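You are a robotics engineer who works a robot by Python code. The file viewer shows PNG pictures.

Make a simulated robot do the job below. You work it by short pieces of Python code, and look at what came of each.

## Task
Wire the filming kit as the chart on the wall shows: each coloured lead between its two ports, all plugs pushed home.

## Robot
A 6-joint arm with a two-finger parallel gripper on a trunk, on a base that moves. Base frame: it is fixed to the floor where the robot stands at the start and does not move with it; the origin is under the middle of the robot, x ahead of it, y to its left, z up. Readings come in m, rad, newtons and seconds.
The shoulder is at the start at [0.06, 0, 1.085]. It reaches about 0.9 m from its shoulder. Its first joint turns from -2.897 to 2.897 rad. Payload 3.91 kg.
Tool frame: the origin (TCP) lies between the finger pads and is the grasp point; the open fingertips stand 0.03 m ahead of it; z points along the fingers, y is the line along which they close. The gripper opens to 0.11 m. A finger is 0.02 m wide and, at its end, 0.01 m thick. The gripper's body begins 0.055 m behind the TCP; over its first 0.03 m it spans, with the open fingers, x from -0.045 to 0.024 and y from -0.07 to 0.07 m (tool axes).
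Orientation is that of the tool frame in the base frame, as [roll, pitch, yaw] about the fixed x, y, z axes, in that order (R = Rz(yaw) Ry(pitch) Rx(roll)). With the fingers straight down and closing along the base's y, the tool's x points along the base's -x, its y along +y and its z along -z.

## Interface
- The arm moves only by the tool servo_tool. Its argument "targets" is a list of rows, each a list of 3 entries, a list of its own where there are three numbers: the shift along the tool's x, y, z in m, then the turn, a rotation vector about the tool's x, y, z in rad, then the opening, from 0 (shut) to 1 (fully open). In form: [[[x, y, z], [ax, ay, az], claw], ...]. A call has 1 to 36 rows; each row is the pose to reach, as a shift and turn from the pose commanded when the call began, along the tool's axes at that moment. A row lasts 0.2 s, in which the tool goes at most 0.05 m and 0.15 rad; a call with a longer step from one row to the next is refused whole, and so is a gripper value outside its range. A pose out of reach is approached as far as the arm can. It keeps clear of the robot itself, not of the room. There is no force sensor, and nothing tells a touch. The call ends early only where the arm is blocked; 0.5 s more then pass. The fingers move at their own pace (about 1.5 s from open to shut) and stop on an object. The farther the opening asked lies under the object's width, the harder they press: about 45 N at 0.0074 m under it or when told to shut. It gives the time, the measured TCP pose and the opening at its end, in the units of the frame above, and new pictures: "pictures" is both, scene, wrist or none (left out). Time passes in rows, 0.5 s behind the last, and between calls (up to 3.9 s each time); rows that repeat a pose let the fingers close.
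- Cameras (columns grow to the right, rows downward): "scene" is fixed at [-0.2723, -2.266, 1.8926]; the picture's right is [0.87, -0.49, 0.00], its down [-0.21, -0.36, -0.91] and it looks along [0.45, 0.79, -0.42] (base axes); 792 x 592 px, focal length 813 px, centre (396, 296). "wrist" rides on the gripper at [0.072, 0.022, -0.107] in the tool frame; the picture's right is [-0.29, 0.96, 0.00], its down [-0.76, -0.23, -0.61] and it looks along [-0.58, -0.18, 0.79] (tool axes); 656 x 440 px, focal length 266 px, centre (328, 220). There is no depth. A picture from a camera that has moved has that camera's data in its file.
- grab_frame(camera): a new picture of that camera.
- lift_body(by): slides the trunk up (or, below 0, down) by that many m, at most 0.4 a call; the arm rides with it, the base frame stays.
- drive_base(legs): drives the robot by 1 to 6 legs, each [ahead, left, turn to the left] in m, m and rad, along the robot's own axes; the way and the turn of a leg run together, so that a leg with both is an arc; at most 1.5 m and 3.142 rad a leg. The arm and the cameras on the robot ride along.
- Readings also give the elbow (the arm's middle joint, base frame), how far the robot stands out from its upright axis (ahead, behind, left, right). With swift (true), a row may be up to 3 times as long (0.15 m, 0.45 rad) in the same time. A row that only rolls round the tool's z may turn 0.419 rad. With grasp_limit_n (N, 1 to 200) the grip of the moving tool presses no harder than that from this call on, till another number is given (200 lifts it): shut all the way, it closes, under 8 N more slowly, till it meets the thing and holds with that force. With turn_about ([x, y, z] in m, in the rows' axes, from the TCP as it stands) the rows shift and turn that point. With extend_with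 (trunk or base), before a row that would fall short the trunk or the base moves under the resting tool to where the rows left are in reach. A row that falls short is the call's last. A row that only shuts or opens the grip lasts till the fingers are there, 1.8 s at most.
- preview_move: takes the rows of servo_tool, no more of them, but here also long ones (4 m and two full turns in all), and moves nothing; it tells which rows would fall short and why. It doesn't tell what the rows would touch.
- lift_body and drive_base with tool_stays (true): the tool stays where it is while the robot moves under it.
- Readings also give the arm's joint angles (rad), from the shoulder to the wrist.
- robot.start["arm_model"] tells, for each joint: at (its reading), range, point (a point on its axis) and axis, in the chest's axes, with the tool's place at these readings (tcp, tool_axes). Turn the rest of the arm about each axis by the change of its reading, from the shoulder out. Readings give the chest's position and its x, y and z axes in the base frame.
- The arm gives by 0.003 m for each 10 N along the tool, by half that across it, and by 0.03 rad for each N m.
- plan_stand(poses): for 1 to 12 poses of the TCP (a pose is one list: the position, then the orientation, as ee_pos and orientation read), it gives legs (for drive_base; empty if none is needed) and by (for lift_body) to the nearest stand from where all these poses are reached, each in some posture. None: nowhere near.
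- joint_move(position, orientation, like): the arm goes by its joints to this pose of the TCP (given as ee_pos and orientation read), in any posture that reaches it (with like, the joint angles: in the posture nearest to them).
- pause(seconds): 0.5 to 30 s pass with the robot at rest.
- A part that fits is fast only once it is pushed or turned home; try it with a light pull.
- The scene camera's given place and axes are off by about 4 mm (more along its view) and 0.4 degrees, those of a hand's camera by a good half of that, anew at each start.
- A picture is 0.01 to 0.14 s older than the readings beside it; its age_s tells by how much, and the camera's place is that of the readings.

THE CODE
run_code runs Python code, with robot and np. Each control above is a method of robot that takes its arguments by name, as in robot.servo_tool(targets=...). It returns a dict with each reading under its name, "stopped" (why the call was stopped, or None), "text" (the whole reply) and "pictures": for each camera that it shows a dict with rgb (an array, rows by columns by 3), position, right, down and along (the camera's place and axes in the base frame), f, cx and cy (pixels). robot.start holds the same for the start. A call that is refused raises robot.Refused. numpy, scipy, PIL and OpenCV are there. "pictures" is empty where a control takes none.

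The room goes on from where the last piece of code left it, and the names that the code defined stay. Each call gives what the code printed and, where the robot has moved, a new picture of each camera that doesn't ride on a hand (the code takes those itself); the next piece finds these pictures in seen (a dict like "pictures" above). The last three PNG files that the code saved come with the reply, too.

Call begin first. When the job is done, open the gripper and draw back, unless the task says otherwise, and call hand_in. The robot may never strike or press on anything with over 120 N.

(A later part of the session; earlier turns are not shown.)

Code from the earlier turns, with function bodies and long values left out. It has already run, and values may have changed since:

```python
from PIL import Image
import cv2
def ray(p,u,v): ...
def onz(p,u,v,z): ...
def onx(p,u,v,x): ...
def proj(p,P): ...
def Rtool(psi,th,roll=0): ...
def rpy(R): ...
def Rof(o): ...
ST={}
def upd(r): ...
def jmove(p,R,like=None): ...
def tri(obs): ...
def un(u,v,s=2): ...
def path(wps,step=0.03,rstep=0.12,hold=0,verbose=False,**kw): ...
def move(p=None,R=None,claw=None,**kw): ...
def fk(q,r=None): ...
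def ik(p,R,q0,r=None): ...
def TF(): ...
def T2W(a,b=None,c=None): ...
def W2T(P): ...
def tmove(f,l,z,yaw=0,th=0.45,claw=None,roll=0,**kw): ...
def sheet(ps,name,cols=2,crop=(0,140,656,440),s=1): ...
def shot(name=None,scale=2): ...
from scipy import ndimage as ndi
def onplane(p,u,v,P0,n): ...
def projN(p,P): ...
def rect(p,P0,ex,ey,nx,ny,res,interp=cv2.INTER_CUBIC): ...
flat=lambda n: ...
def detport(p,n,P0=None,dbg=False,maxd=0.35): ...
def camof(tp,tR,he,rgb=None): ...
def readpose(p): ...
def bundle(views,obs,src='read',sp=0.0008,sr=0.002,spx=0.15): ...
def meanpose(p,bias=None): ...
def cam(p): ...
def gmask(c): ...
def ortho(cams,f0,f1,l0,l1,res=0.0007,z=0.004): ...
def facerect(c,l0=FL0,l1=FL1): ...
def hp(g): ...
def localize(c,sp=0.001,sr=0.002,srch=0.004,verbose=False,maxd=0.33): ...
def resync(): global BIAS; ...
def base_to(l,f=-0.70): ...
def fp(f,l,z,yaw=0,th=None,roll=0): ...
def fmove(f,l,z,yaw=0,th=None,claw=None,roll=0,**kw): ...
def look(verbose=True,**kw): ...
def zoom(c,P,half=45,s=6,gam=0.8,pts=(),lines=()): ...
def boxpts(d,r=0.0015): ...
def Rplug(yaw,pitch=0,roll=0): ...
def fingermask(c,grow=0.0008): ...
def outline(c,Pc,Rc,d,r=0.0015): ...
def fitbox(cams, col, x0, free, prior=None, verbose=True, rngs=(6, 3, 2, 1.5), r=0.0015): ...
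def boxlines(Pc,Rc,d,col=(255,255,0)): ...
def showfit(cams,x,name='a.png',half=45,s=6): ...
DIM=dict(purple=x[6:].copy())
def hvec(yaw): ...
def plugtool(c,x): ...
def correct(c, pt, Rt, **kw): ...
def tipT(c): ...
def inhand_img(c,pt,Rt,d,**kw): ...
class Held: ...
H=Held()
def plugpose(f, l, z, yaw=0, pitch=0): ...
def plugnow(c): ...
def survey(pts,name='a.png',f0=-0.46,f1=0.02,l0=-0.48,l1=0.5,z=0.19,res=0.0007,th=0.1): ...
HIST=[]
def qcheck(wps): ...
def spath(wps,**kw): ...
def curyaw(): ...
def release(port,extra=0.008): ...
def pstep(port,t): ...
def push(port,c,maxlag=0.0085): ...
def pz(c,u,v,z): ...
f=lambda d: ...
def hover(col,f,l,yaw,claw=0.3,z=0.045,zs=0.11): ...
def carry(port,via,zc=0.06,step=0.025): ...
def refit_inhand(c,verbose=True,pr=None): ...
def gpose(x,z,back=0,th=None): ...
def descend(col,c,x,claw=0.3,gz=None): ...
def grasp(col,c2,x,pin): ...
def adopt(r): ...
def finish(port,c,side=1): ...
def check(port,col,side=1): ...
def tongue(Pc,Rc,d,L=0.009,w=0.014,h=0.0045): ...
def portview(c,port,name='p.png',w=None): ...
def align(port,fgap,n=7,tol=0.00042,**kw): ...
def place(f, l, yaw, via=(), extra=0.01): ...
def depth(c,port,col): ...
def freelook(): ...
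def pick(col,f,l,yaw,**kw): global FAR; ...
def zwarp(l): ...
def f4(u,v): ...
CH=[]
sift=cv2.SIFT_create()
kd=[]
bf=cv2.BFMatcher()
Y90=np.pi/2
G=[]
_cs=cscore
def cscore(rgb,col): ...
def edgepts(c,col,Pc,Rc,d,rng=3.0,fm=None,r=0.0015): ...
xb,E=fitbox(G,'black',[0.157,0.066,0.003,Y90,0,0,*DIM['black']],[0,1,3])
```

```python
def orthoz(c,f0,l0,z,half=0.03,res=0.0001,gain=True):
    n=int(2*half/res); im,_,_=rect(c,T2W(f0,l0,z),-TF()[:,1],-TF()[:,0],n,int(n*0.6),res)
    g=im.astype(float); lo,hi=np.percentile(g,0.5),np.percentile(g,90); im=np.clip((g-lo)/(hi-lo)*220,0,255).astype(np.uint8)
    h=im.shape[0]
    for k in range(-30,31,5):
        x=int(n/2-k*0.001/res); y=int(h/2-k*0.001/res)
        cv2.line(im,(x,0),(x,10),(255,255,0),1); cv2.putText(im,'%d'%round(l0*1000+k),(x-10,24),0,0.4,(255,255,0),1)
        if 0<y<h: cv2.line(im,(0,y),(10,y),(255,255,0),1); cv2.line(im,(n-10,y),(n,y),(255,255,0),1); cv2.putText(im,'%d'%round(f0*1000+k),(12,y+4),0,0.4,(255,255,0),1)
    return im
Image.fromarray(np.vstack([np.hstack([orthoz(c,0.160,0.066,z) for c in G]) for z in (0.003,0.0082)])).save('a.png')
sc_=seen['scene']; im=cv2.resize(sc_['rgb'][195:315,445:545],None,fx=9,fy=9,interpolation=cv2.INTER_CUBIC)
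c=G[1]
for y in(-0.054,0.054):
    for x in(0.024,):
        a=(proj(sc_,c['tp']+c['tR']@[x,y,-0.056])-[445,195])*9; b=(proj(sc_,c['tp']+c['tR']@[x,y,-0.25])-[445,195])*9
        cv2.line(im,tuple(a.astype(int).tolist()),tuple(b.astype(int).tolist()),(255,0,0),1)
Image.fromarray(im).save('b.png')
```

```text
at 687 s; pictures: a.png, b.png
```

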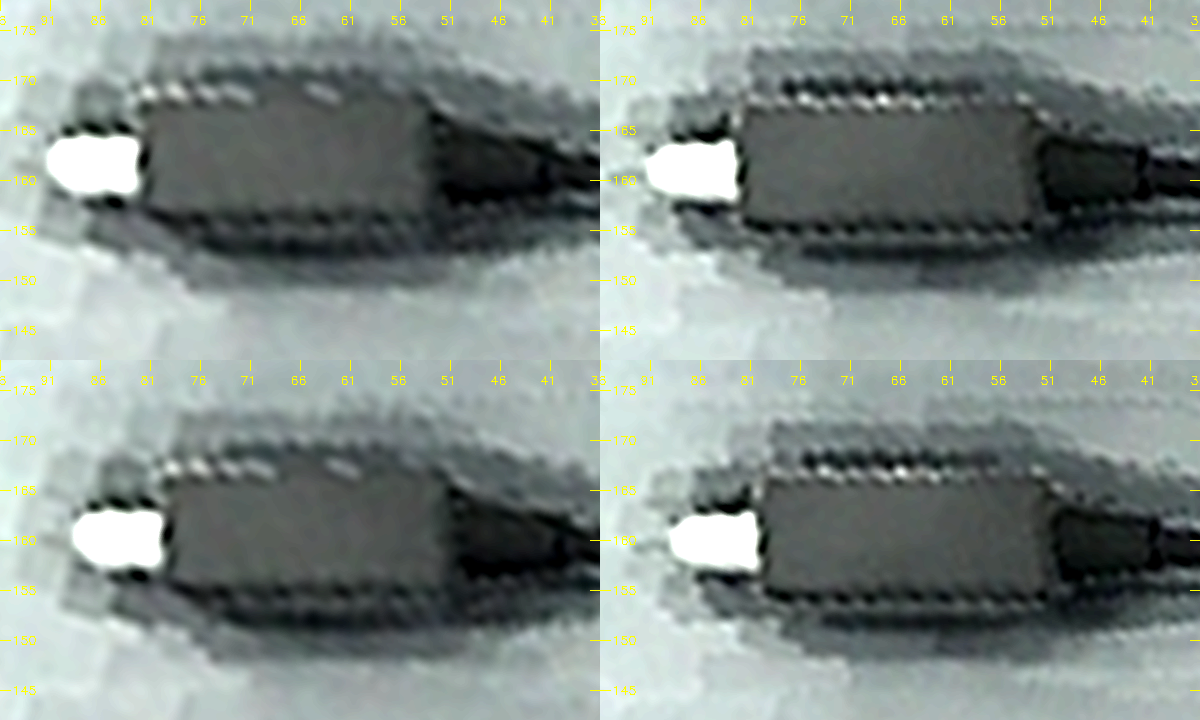

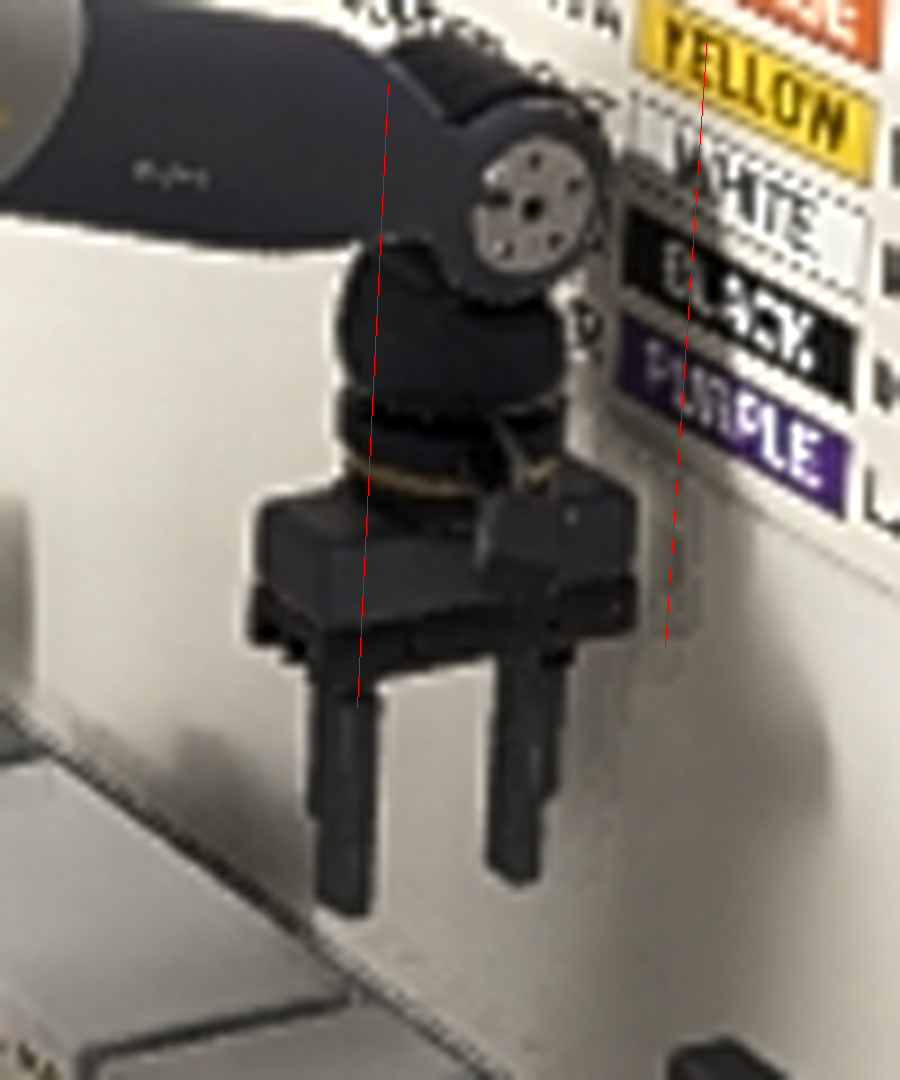

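```python
def gapreport(c):
    t=tipT(c); h=c['open']/2; y=TF().T@c['tR'][:,1]; zt=TF().T@c['tR'][:,2]
    print('tip',(t*1000).round(1),'near outer %.1f far inner %.1f rail far %.1f'%((t[0]-zt[0]*0.08-h-0.0145)*1000,(t[0]+h)*1000,(t[0]-zt[0]*0.1+0.0545)*1000),'zaxis',zt.round(4),'yaxis',y.round(4))
move(*fp(0.141,0.065,0.10,Y90,0),claw=0.38,step=0.005,hold=3); c=freelook(); gapreport(c)
move(*fp(0.141,0.065,0.06,Y90,0),step=0.006,hold=3); c=freelook(); gapreport(c)
move(*fp(0.142,0.065,0.03,Y90,0),step=0.006,hold=3); c=freelook(); gapreport(c)
Image.fromarray((255*(c['rgb']/255.)**0.7).astype(np.uint8)).rotate(180).resize((1312,880),Image.LANCZOS).save('w.png')
Image.fromarray(np.hstack([orthoz(c,0.160,0.066,z) for z in (0.003,0.0082)])).save('a.png')
```

```text
tip [141.2  65.1  98.5] near outer 106.1 far inner 162.0 rail far 195.9 zaxis [-1.8e-03 -4.0e-04 -1.0e+00] yaxis [-1.      0.0014  0.0018]
tip [141.6  66.   59.2] near outer 106.4 far inner 162.4 rail far 196.2 zaxis [-1.8e-03 -6.0e-04 -1.0e+00] yaxis [-1.      0.001   0.0018]
tip [141.9  66.7  29.1] near outer 106.7 far inner 162.7 rail far 196.6 zaxis [-0.0016 -0.001  -1.    ] yaxis [-1.      0.0013  0.0016]
at 692 s; pictures: scene, w.png, a.png
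```

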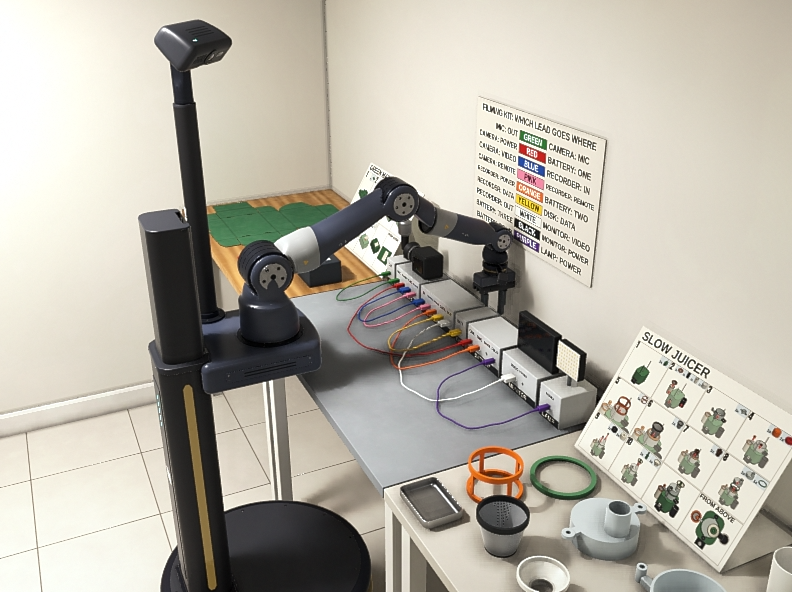

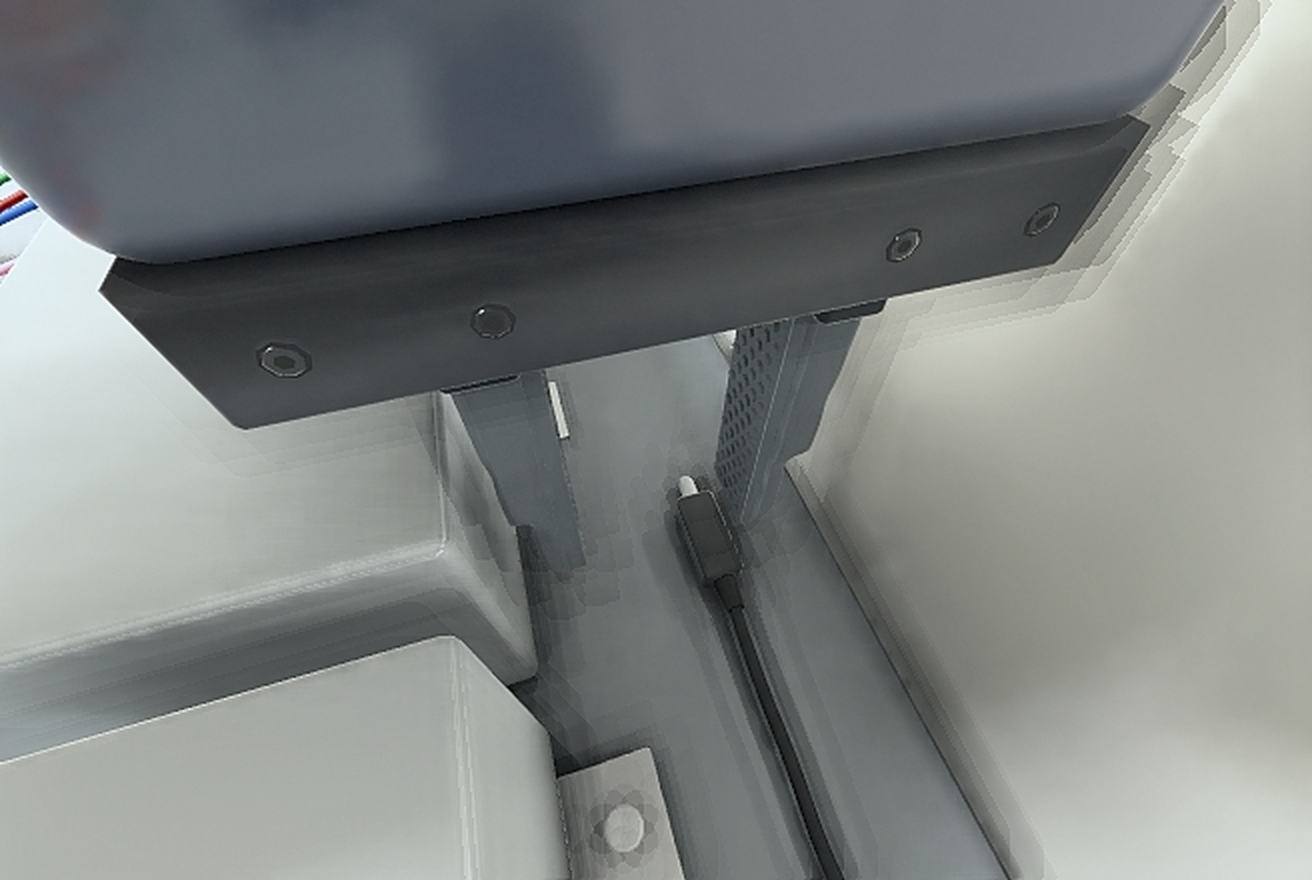

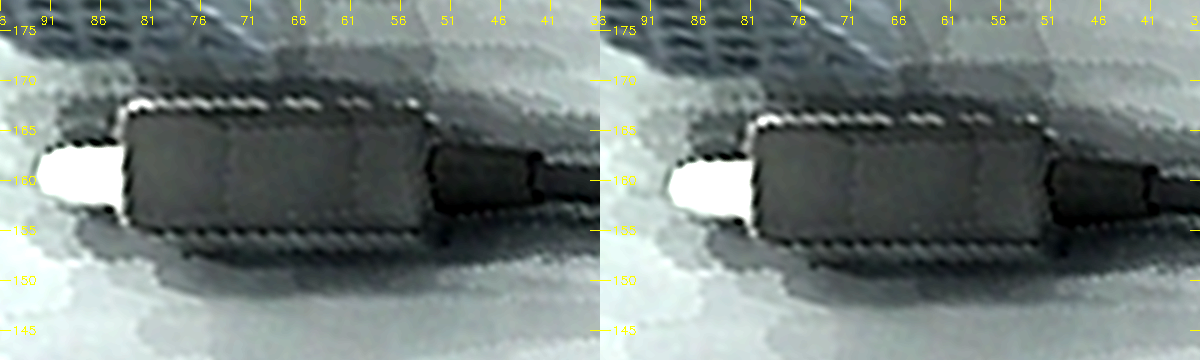

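```python
move(ST['cp']+TF()@np.array([0.002,-0.001,-0.010]),step=0.004,hold=2)
move(claw=0.465,hold=2); c=freelook(); gapreport(c)
def boxedge(c): 
    return None
t=tipT(c)
if 0.1675<t[0]+c['open']/2<0.172 and t[0]-c['open']/2-0.0145>0.102:
    move(ST['cp']+np.array([0,0,0.002-t[2]]),step=0.004,hold=4); c=freelook(); gapreport(c)
Image.fromarray((255*(c['rgb']/255.)**0.7).astype(np.uint8)).rotate(180).resize((1312,880),Image.LANCZOS).save('w.png')
Image.fromarray(np.hstack([orthoz(c,0.160,0.066,z) for z in (0.003,0.0082)])).save('a.png')
print(ST['r']['text'],W2T(ST['cp']))
```

```text
tip [144.6  65.4  19.3] near outer 104.5 far inner 170.3 rail far 199.3 zaxis [-0.0026 -0.002  -1.    ] yaxis [-1.      0.0012  0.0026]
tip [144.7  65.    2.1] near outer 104.7 far inner 170.5 rail far 199.5 zaxis [-0.0023 -0.0017 -1.    ] yaxis [-1.      0.0017  0.0023]
time_s: 696.2
ee_pos: [0.9882, -0.6154, 0.8838]
orientation: [3.139, -0.003, -1.652]
opening: 0.0515
joint angles: [-0.007, 1.367, 0.0, 0.6, 0.0, 1.176, -1.562]
elbow: [0.6869, -0.595, 1.2463]
joints allow a turn about the tool's z of: [4.538, -1.396]
trunk travel left (down, up): [-0.584, 0.006]
robot x, y, heading: [0.2797, -0.5605, -0.082]
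stands out: [0.766, 0.296, 0.296, 0.296]
chest position: [0.2816, -0.5627, 1.1441]
chest axes: [[0.9968, -0.0796, -0.0014], [0.0796, 0.9968, -0.0004], [0.0015, 0.0003, 1.0]] [0.144      0.064      0.03272684]
at 696 s; pictures: scene, w.png, a.png
```

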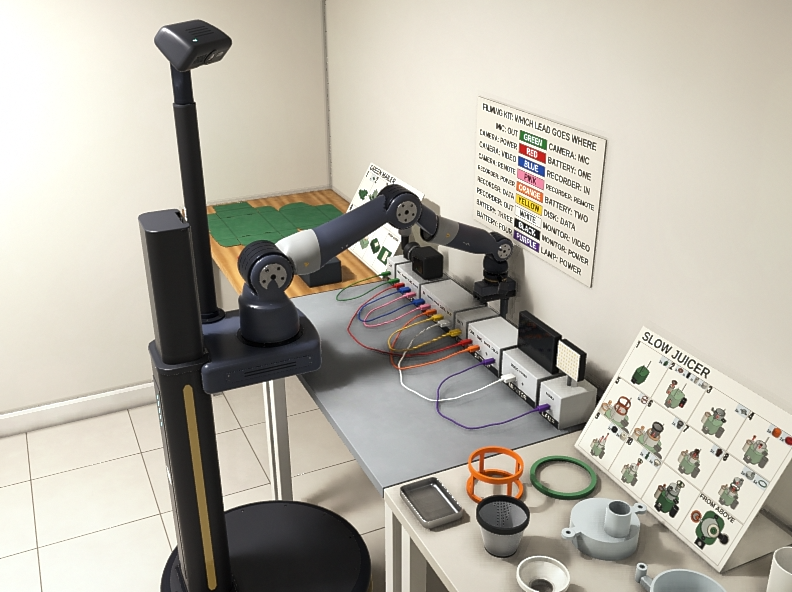

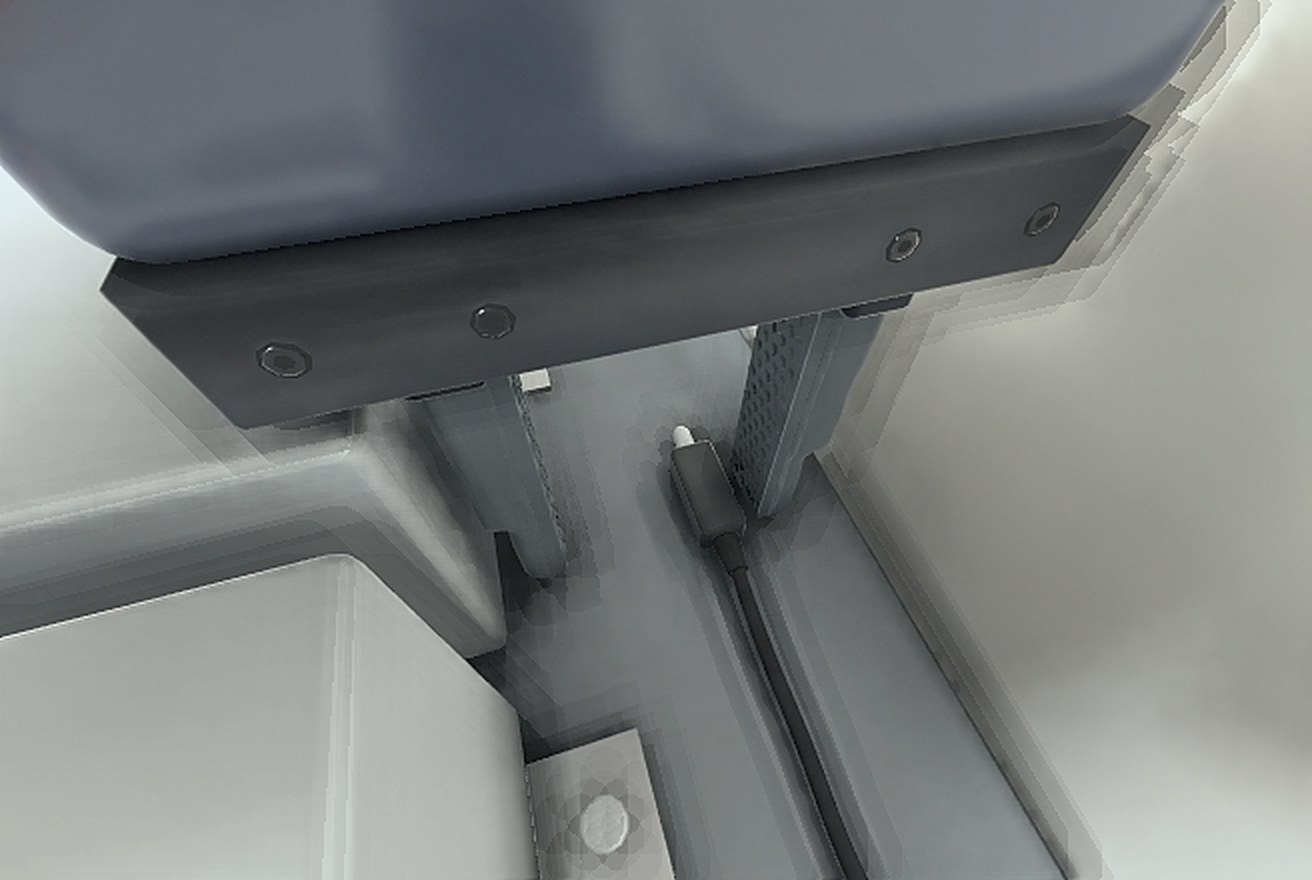

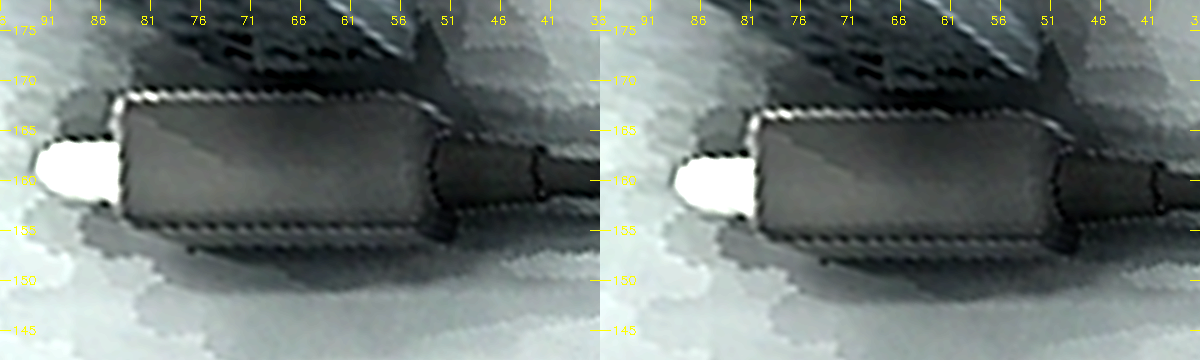

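```python
for cl in (0.38,0.30,0.22,0.15): move(claw=cl)
move(claw=0.0,hold=2,grasp_limit_n=40); cg=freelook(); gapreport(cg); print(ST['open'])
if 0.009<ST['open']<0.014:
    path([(ST['cp']+TF()@np.array([-0.006,0,0.015]),None,None,0.005),(ST['cp']+TF()@np.array([-0.012,0,0.06]),None,None,0.012),(ST['cp']+TF()@np.array([-0.014,0,0.13]),None,None,0.02)],hold=1,verbose=True)
    c=freelook()
    Image.fromarray((255*(c['rgb']/255.)**0.7).astype(np.uint8)).rotate(180).resize((1312,880),Image.LANCZOS).save('w.png')
```

```text
tip [144.5  65.2   2. ] near outer 124.3 far inner 150.5 rail far 199.3 zaxis [-0.0025  0.0012 -1.    ] yaxis [-1.      0.0021  0.0025]
0.0119
t 702.7 p [ 0.9736 -0.6135  1.0139] err mm [ 0.7  1.1 -0.4] rot [ 0.0034  0.0043 -0.002 ] open 0.0119 q [-0.005  1.122  0.     0.688  0.002  1.333 -1.564]
at 703 s; pictures: scene, w.png
```

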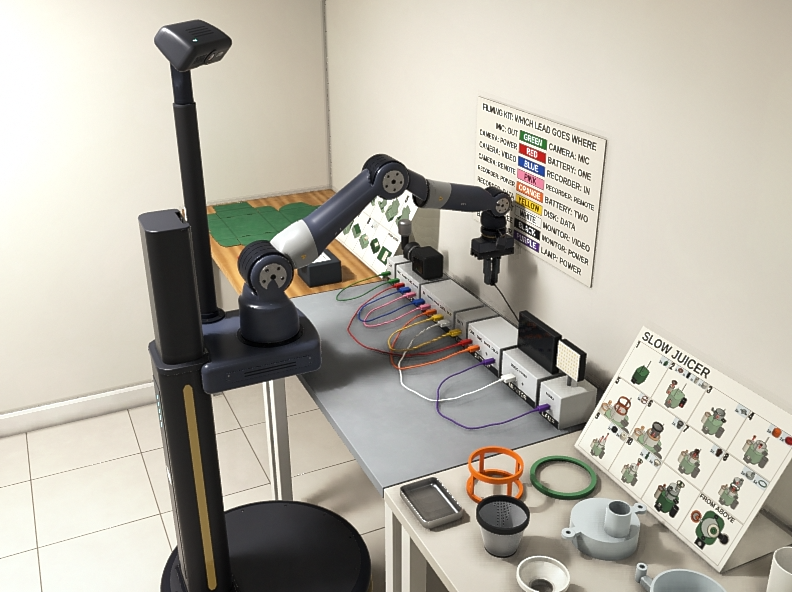

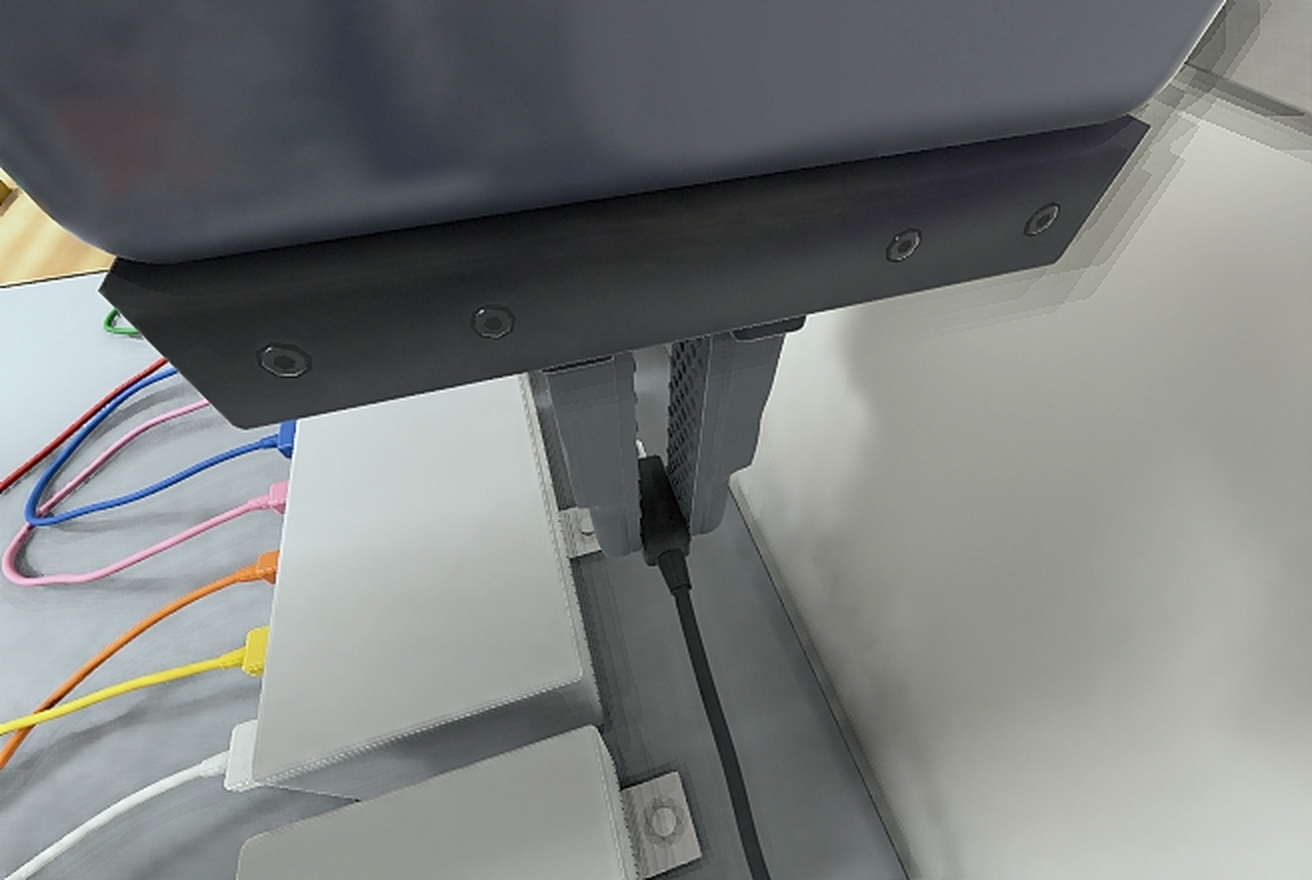

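```python
spath([(*fp(0.135,0.06,0.18,Y90,0,-0.3),None),(*fp(0.148,0.06,0.30,Y90,0,-0.55),None),(*fp(0.148,0.05,0.42,Y90,0,-0.7),None)],step=0.015,hold=2,verbose=True)
c=freelook()
Image.fromarray((255*(c['rgb']/255.)**0.7).astype(np.uint8)).rotate(180).resize((1312,880),Image.LANCZOS).save('w.png')
```

```text
t 707.3 p [ 0.9719 -0.628   1.2947] err mm [1.5 0.4 0.2] rot [-0.001   0.0005 -0.003 ] open 0.0119 q [ 0.023  0.548  0.     0.99   0.016  0.902 -1.597]
at 707 s; pictures: scene, w.png
```

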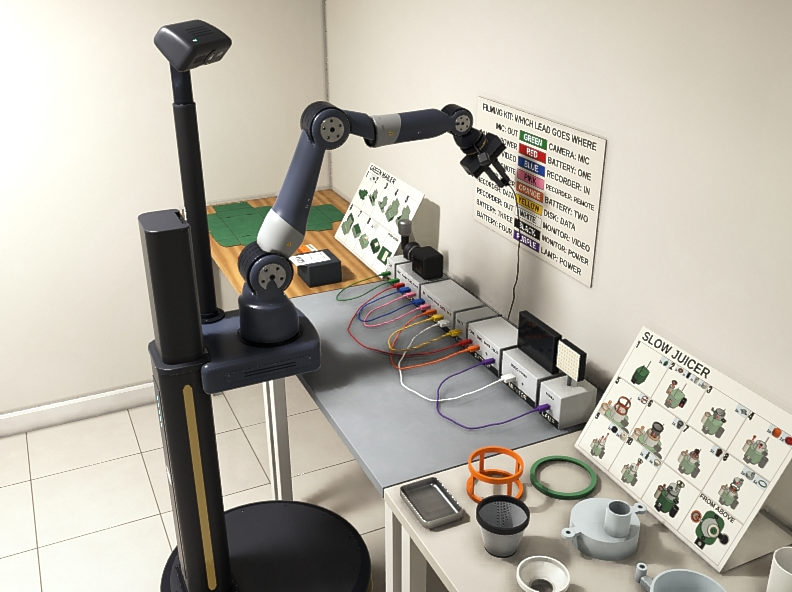

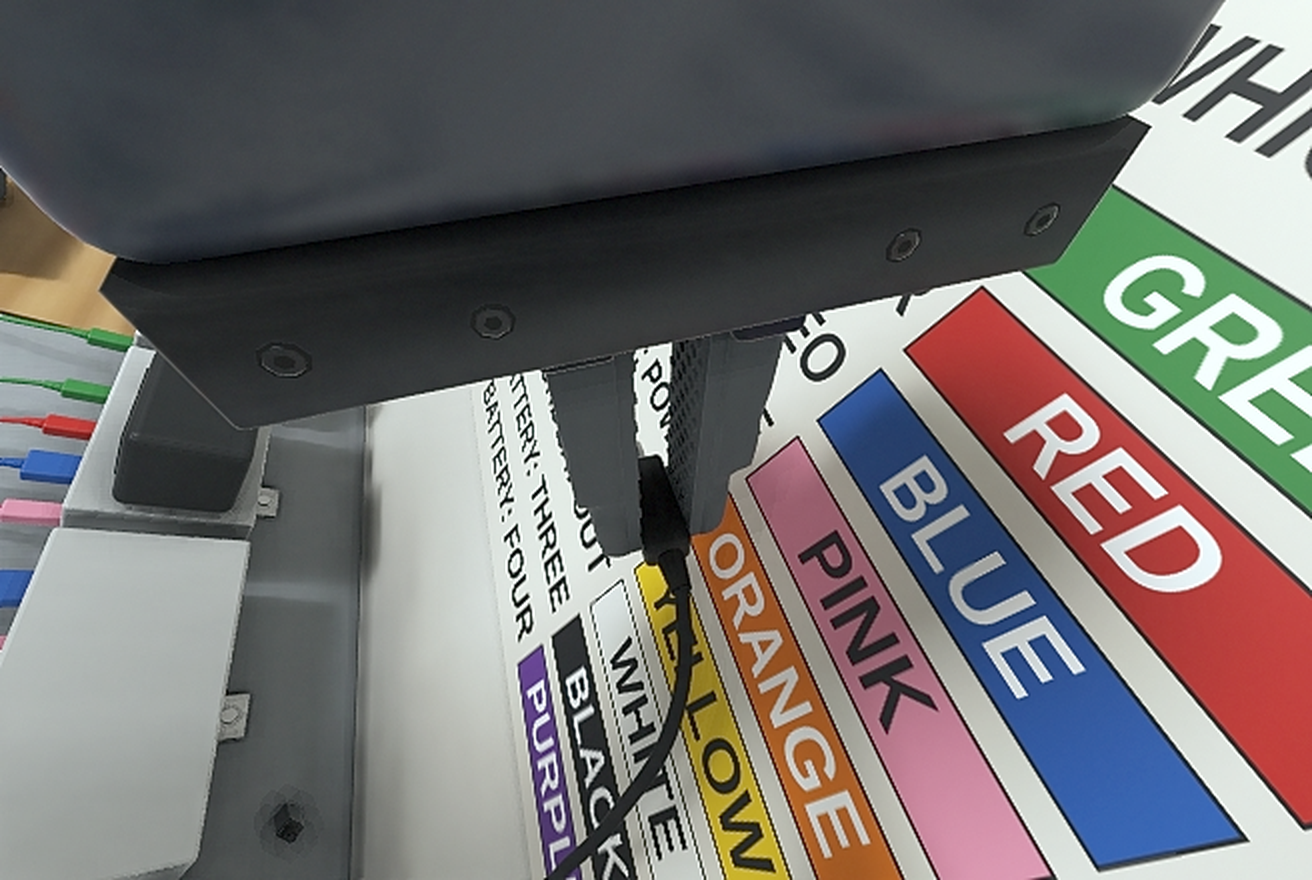

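```python
print(pz(c,288,823,0.0),pz(c,288,823,0.02),pz(c,232,716,0.0),pz(c,268,500,0.0))
a=Image.fromarray((255*(c['rgb']/255.)**0.6).astype(np.uint8)).rotate(180).crop((100,370,200,440)).resize((900,630),Image.BICUBIC)
c_prev=c
spath([(*fp(0.146,0.05,0.60,Y90,0,-0.85),None)],step=0.012,hold=3,verbose=True)
c=freelook(); a.save('a.png')
Image.fromarray((255*(c['rgb']/255.)**0.7).astype(np.uint8)).rotate(180).resize((1312,880),Image.LANCZOS).save('w.png')
```

```text
[158.2  64.9   0. ] [153.8  61.6  20. ] [116.6 140.3   0. ] [117.8 331.1   0. ]
t 712.8 p [ 0.9646 -0.6278  1.4692] err mm [-0.6  0.2 -2.2] rot [ 0.      0.0004 -0.    ] open 0.0119 q [ 0.023  0.545  0.     0.527  0.017  1.218 -1.592]
at 713 s; pictures: scene, a.png, w.png
```

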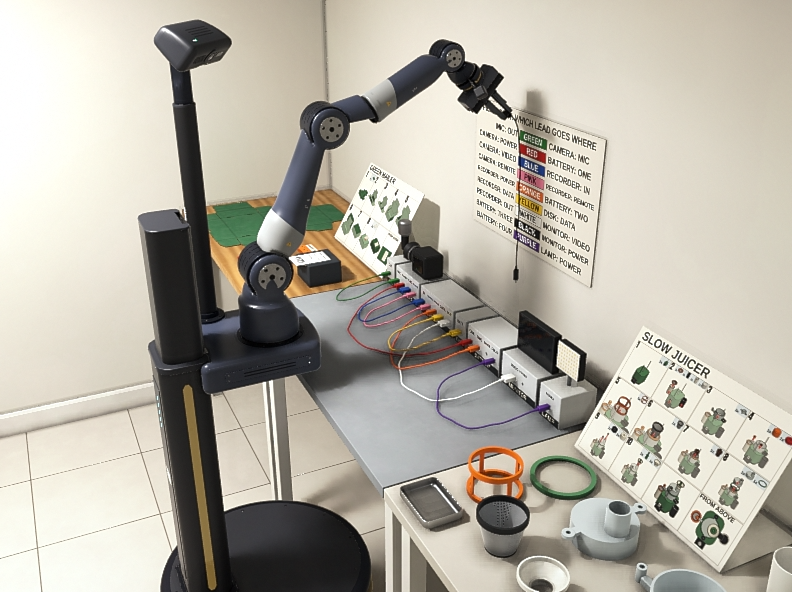

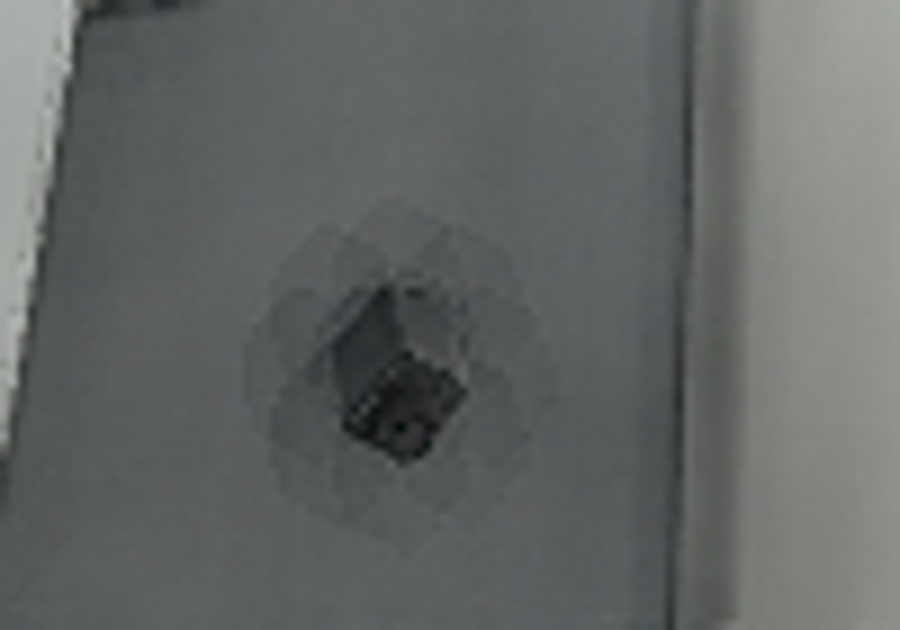

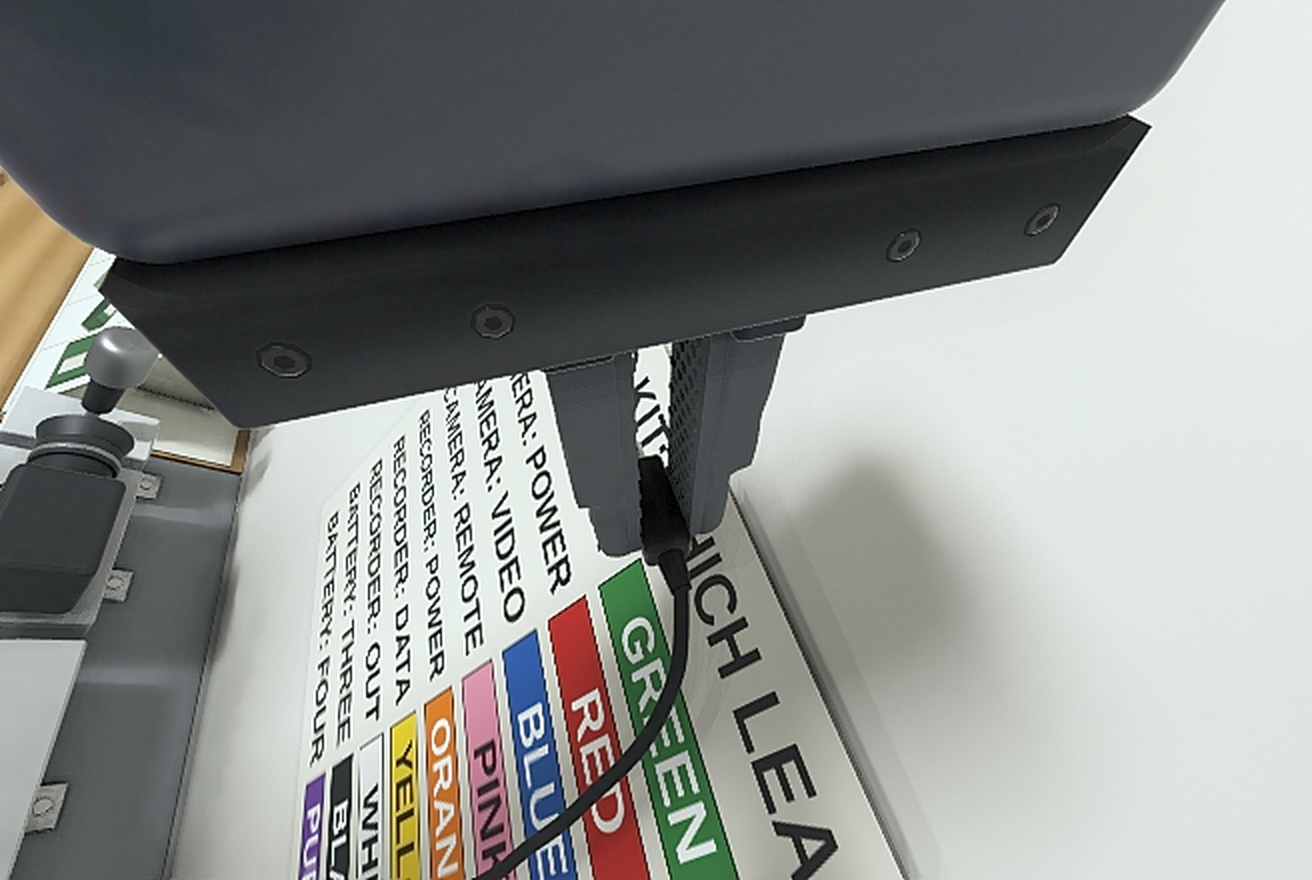

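```python
spath([(*fp(-0.12,0.04,0.58,Y90,0,-0.4),None)],step=0.012,hold=3,verbose=True)
base_to(-0.10,f=-0.70); HIST.clear()
robot.pause(seconds=3)
H.col='black'; H.d=DIM['black'].copy(); H.pin=0.010; H.ref=cg; H.drift=np.zeros(3)
H.x=np.array([0.1445,0.066,0.0032,Y90,0,0,*H.d]); pt,Rt=plugtool(cg,H.x)
ax=Rt[:,0].copy(); ax[1]=0; ax/=np.linalg.norm(ax); H.Rt=np.c_[ax,[0,1,0],np.cross(ax,[0,1,0])]; pt[1]=-0.0001; H.pt=pt; H.x[:3]=W2T(cg['tp']+cg['tR']@pt); print(pt*1000,H.Rt.round(3))
c5=freelook()
for cc in (cg,c_prev,c,c5): refit_inhand(cc)
def pinlines(Pc,Rc,d,L=0.010,r=0.00275):
    a=np.linspace(0,2*np.pi,13); ring=lambda x:[Pc+Rc@[x,r*np.cos(t),r*np.sin(t)] for t in a]
    A=ring(d[0]/2+L-0.002); return [(A[i],A[i+1],(255,0,0)) for i in range(12)]
def inh(c,gam=0.55,half=40,s=6):
    Pc=c['tp']+c['tR']@H.pt; Rc=c['tR']@H.Rt
    return zoom(c,Pc,lines=boxlines(Pc,Rc,H.d)+pinlines(Pc,Rc,H.d),half=half,s=s,gam=gam)
Image.fromarray(np.hstack([inh(cc) for cc in (cg,c_prev,c5)])).save('g.png')
```

```text
t 719.5 p [ 0.7094 -0.6169  1.4573] err mm [-0.7  0.6 -1.9] rot [-0.001  -0.0005 -0.003 ] open 0.0119 q [ 0.07   0.04   0.     1.018  0.026  1.684 -1.63 ]
base [-0.6984 -0.1015  0.293 ] None tcp [-0.2657 -0.1212  0.6079]
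[-0.79970065 -0.1        28.77877104] [[-1.     0.    -0.001]
 [ 0.     1.     0.   ]
 [ 0.001  0.    -1.   ]]
in hand [-0.73  0.1  28.83] across ray -0.09 lateral 0.20 pitch 0.000 n 7
in hand [-9.300e-01 -2.000e-02  2.869e+01] across ray 0.16 lateral 0.08 pitch -0.001 n 21
in hand [-1.01  0.05 28.64] across ray 0.25 lateral 0.15 pitch -0.001 n 18
in hand [-7.300e-01 -1.000e-02  2.882e+01] across ray -0.08 lateral 0.09 pitch 0.000 n 15
at 725 s; pictures: scene, g.png
```

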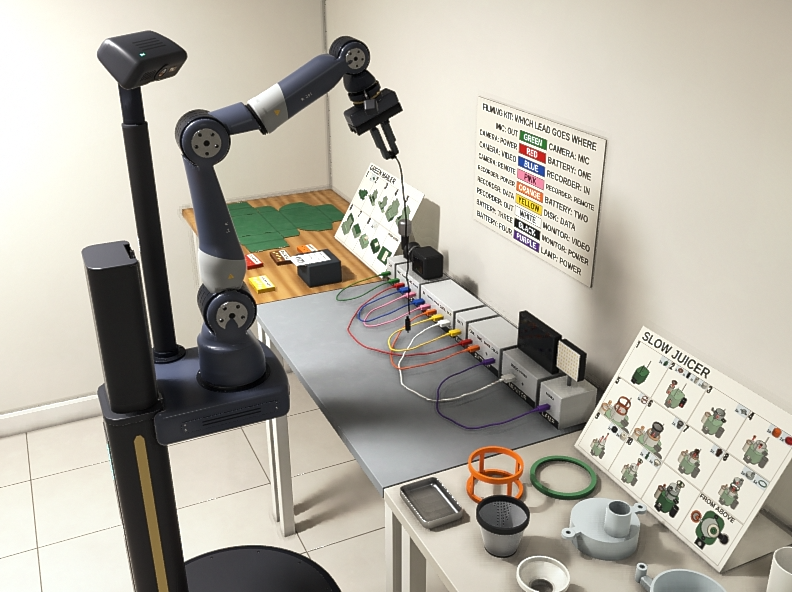

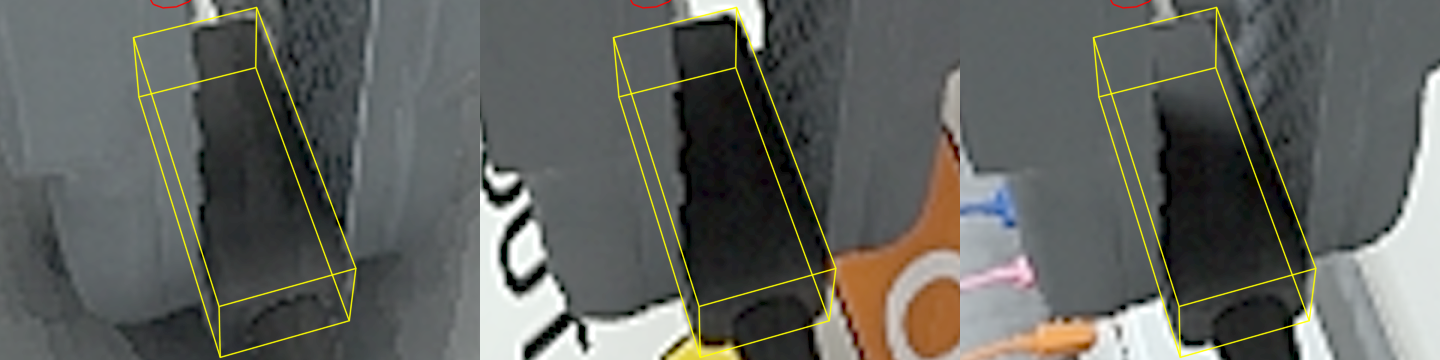

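```python
FAR=False
spath([(*plugpose(-0.285,-0.325,0.49,1.2),None)],step=0.012,hold=4,verbose=True)
robot.pause(seconds=6)
spath([(*plugpose(-0.285,-0.325,0.435,1.2),None,0.008),(*plugpose(-0.27,-0.285,0.405,1.2),None,0.01),(*plugpose(-0.24,-0.21,0.32,1.15),None,0.015)],hold=2,verbose=True)
```

```text
t 733.3 p [ 0.5209 -0.9829  1.3698] err mm [-0.4 -0.  -0.6] rot [0.0001 0.0028 0.0018] open 0.0119 q [ 0.604  0.34   0.     0.908  0.002  1.895 -1.805]
t 744.2 p [ 0.5752 -0.8728  1.1993] err mm [ 0.6 -1.3 -1.1] rot [ 0.0017 -0.0027  0.0008] open 0.0119 q [ 0.311  0.321  0.     1.442  0.003  1.377 -1.461]
at 744 s; pictures: scene
```

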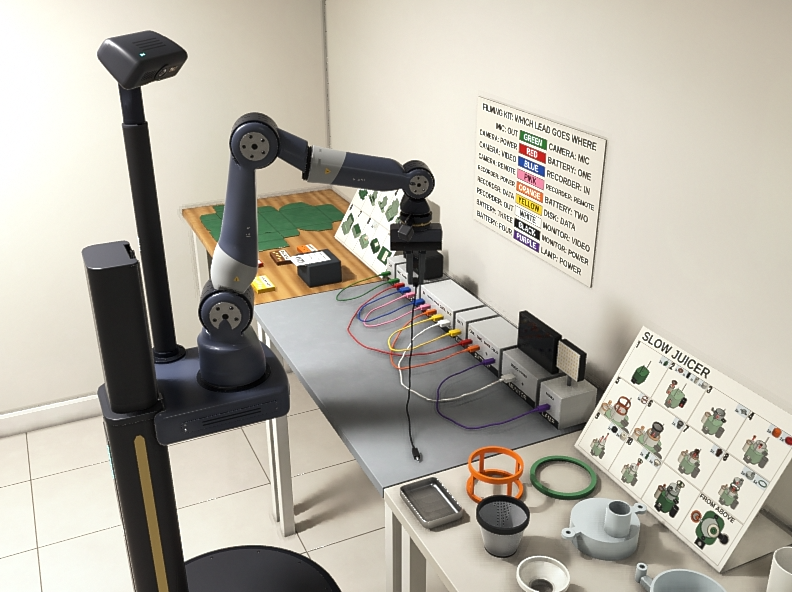

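```python
print(W2T(onz(seen['scene'],416,454,0.855)))
c,r=carry('BAT.THREE',[(-0.19,-0.15,0.22,0.85),(-0.11,-0.138,0.13,0.2),(-0.07,-0.138,0.085,0)],zc=0.065,step=0.015)
c=align('BAT.THREE',H.pin+0.003)
shot('w.png'); Image.fromarray(inh(c,half=55,s=8)).save('g.png')
```

```text
[-0.33140532 -0.39021312  0.0034    ]
loc n 13 shift [ 0.34 -0.12 -0.07] rot [0.8 0.5 2. ] rms 0.16
in hand [-0.85 -0.13 28.75] across ray 0.06 lateral -0.03 pitch -0.001 n 21
align n 13 err mm [-0.1   0.17 -0.82] ypr [0.0041 0.0009 0.0005]
align n 13 err mm [-0.06  0.4   0.17] ypr [0.0043 0.0009 0.0004]
at 752 s; pictures: scene, w.png, g.png
```

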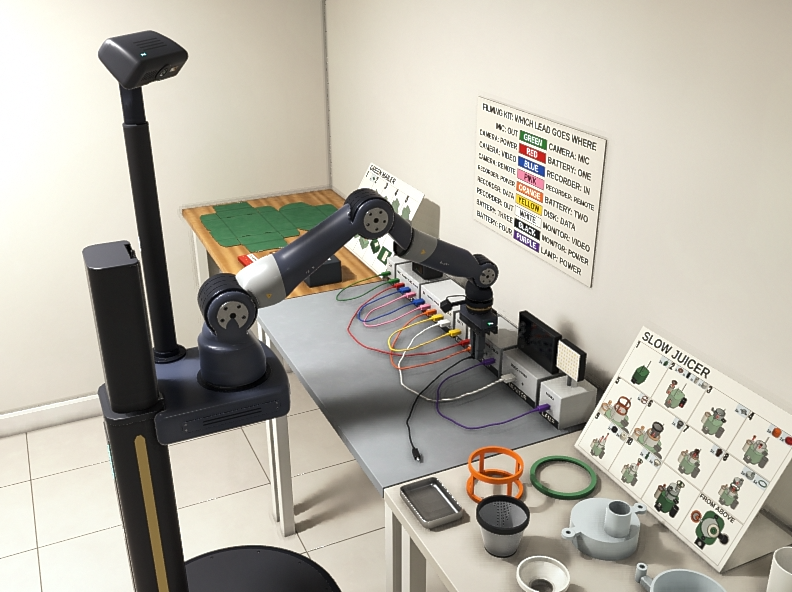

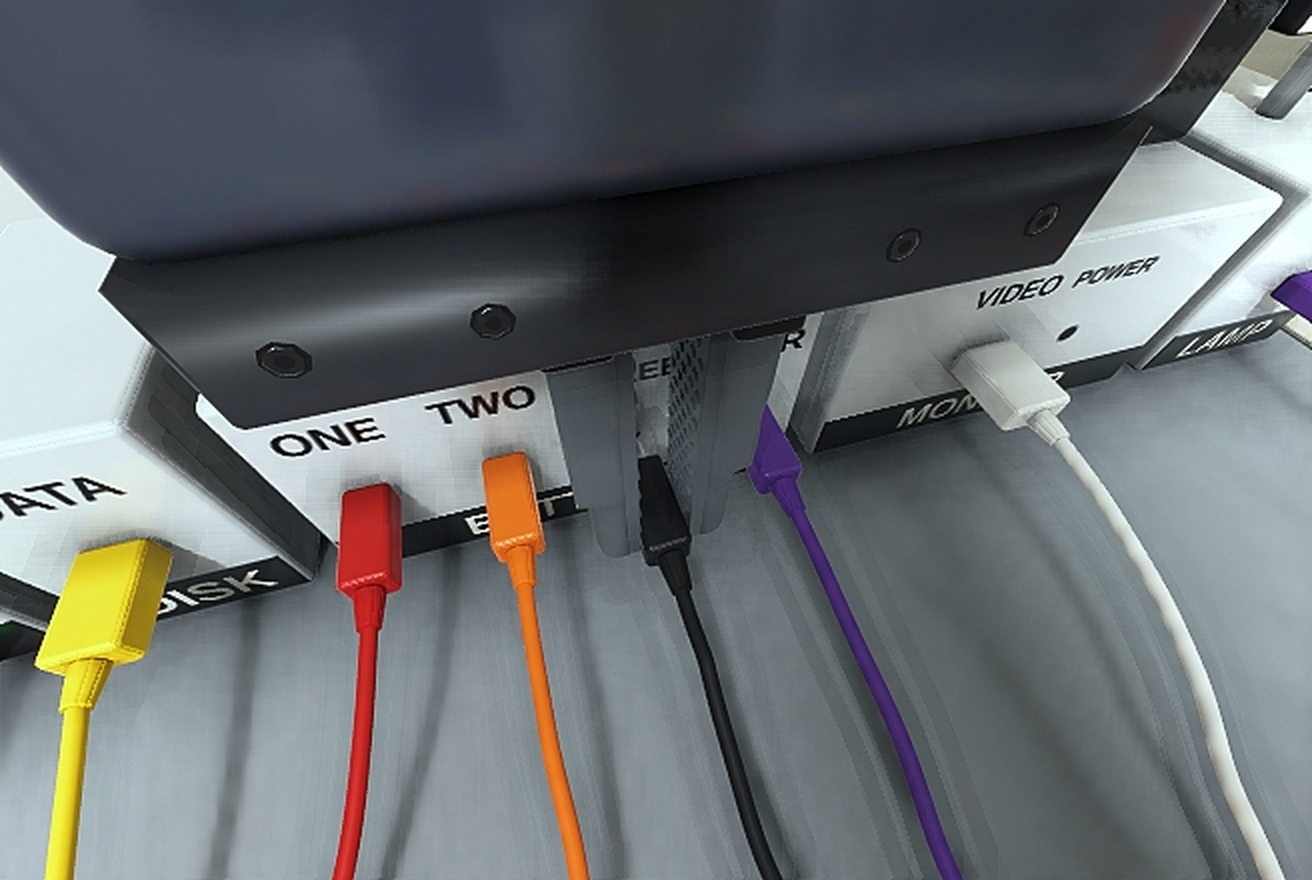

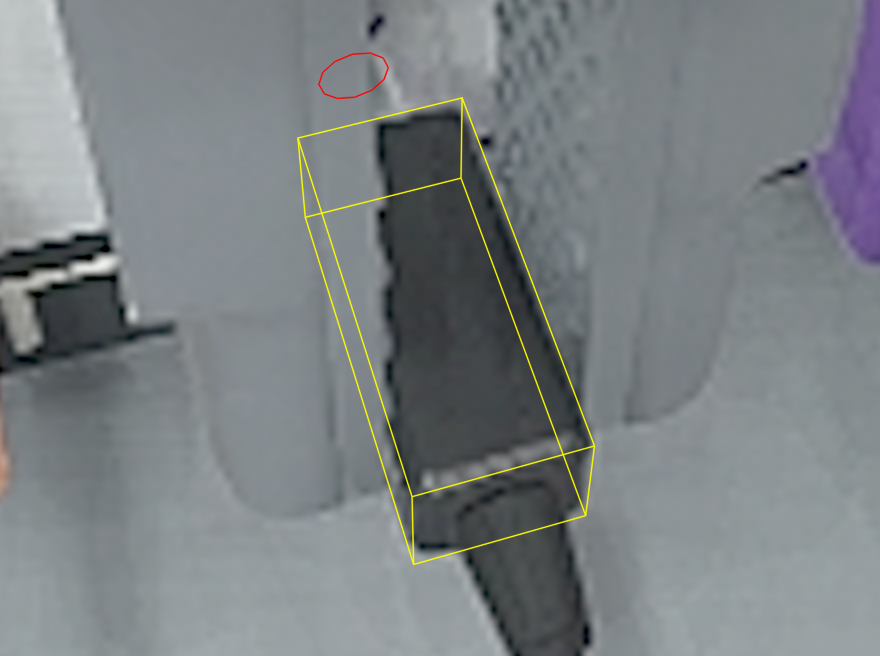

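```python
ok=push('BAT.THREE',c); print(ok)
if ok:
    release('BAT.THREE')
    spath([(*fp(-0.06,-0.138,0.13,0,0.05),None),(*fp(-0.16,-0.138,0.29,0,0.2),0.8)],step=0.035)
    r=upd(robot.lift_body(by=-0.14)); resync(); HIST.clear()
    check('BAT.THREE','black',side=1)
    cs=survey([(-0.2,-0.25),(-0.33,-0.36)])
```

```text
cmd -9.0 front -9.72  l -0.04 z -0.55 [0.0042 0.0024 0.0004] 13
 cmd -6.5 front -7.90  l -0.05 z -0.56 [0.0047 0.0037 0.001 ] 13
 cmd -4.0 front -6.07  l -0.03 z -0.55 [0.0038 0.0068 0.0006] 13
 cmd -1.5 front -4.92  l -0.02 z -0.53 [0.0038 0.0099 0.0007] 13
 cmd 1.0 front -2.58  l -0.06 z -0.53 [0.0037 0.0105 0.0004] 14
 cmd 3.5 front -0.23  l -0.05 z -0.49 [0.004 0.01  0.001] 13
 cmd 5.0 front -0.21  l -0.05 z -0.47 [0.0036 0.0144 0.0014] 13
in hand [-0.86 -0.12 28.74] across ray 0.07 lateral -0.02 pitch -0.001 n 20
True
BAT.THREE black centre at -14.79 mm from the face n 65
at 769 s; pictures: scene, p.png, c.png, a.png
```

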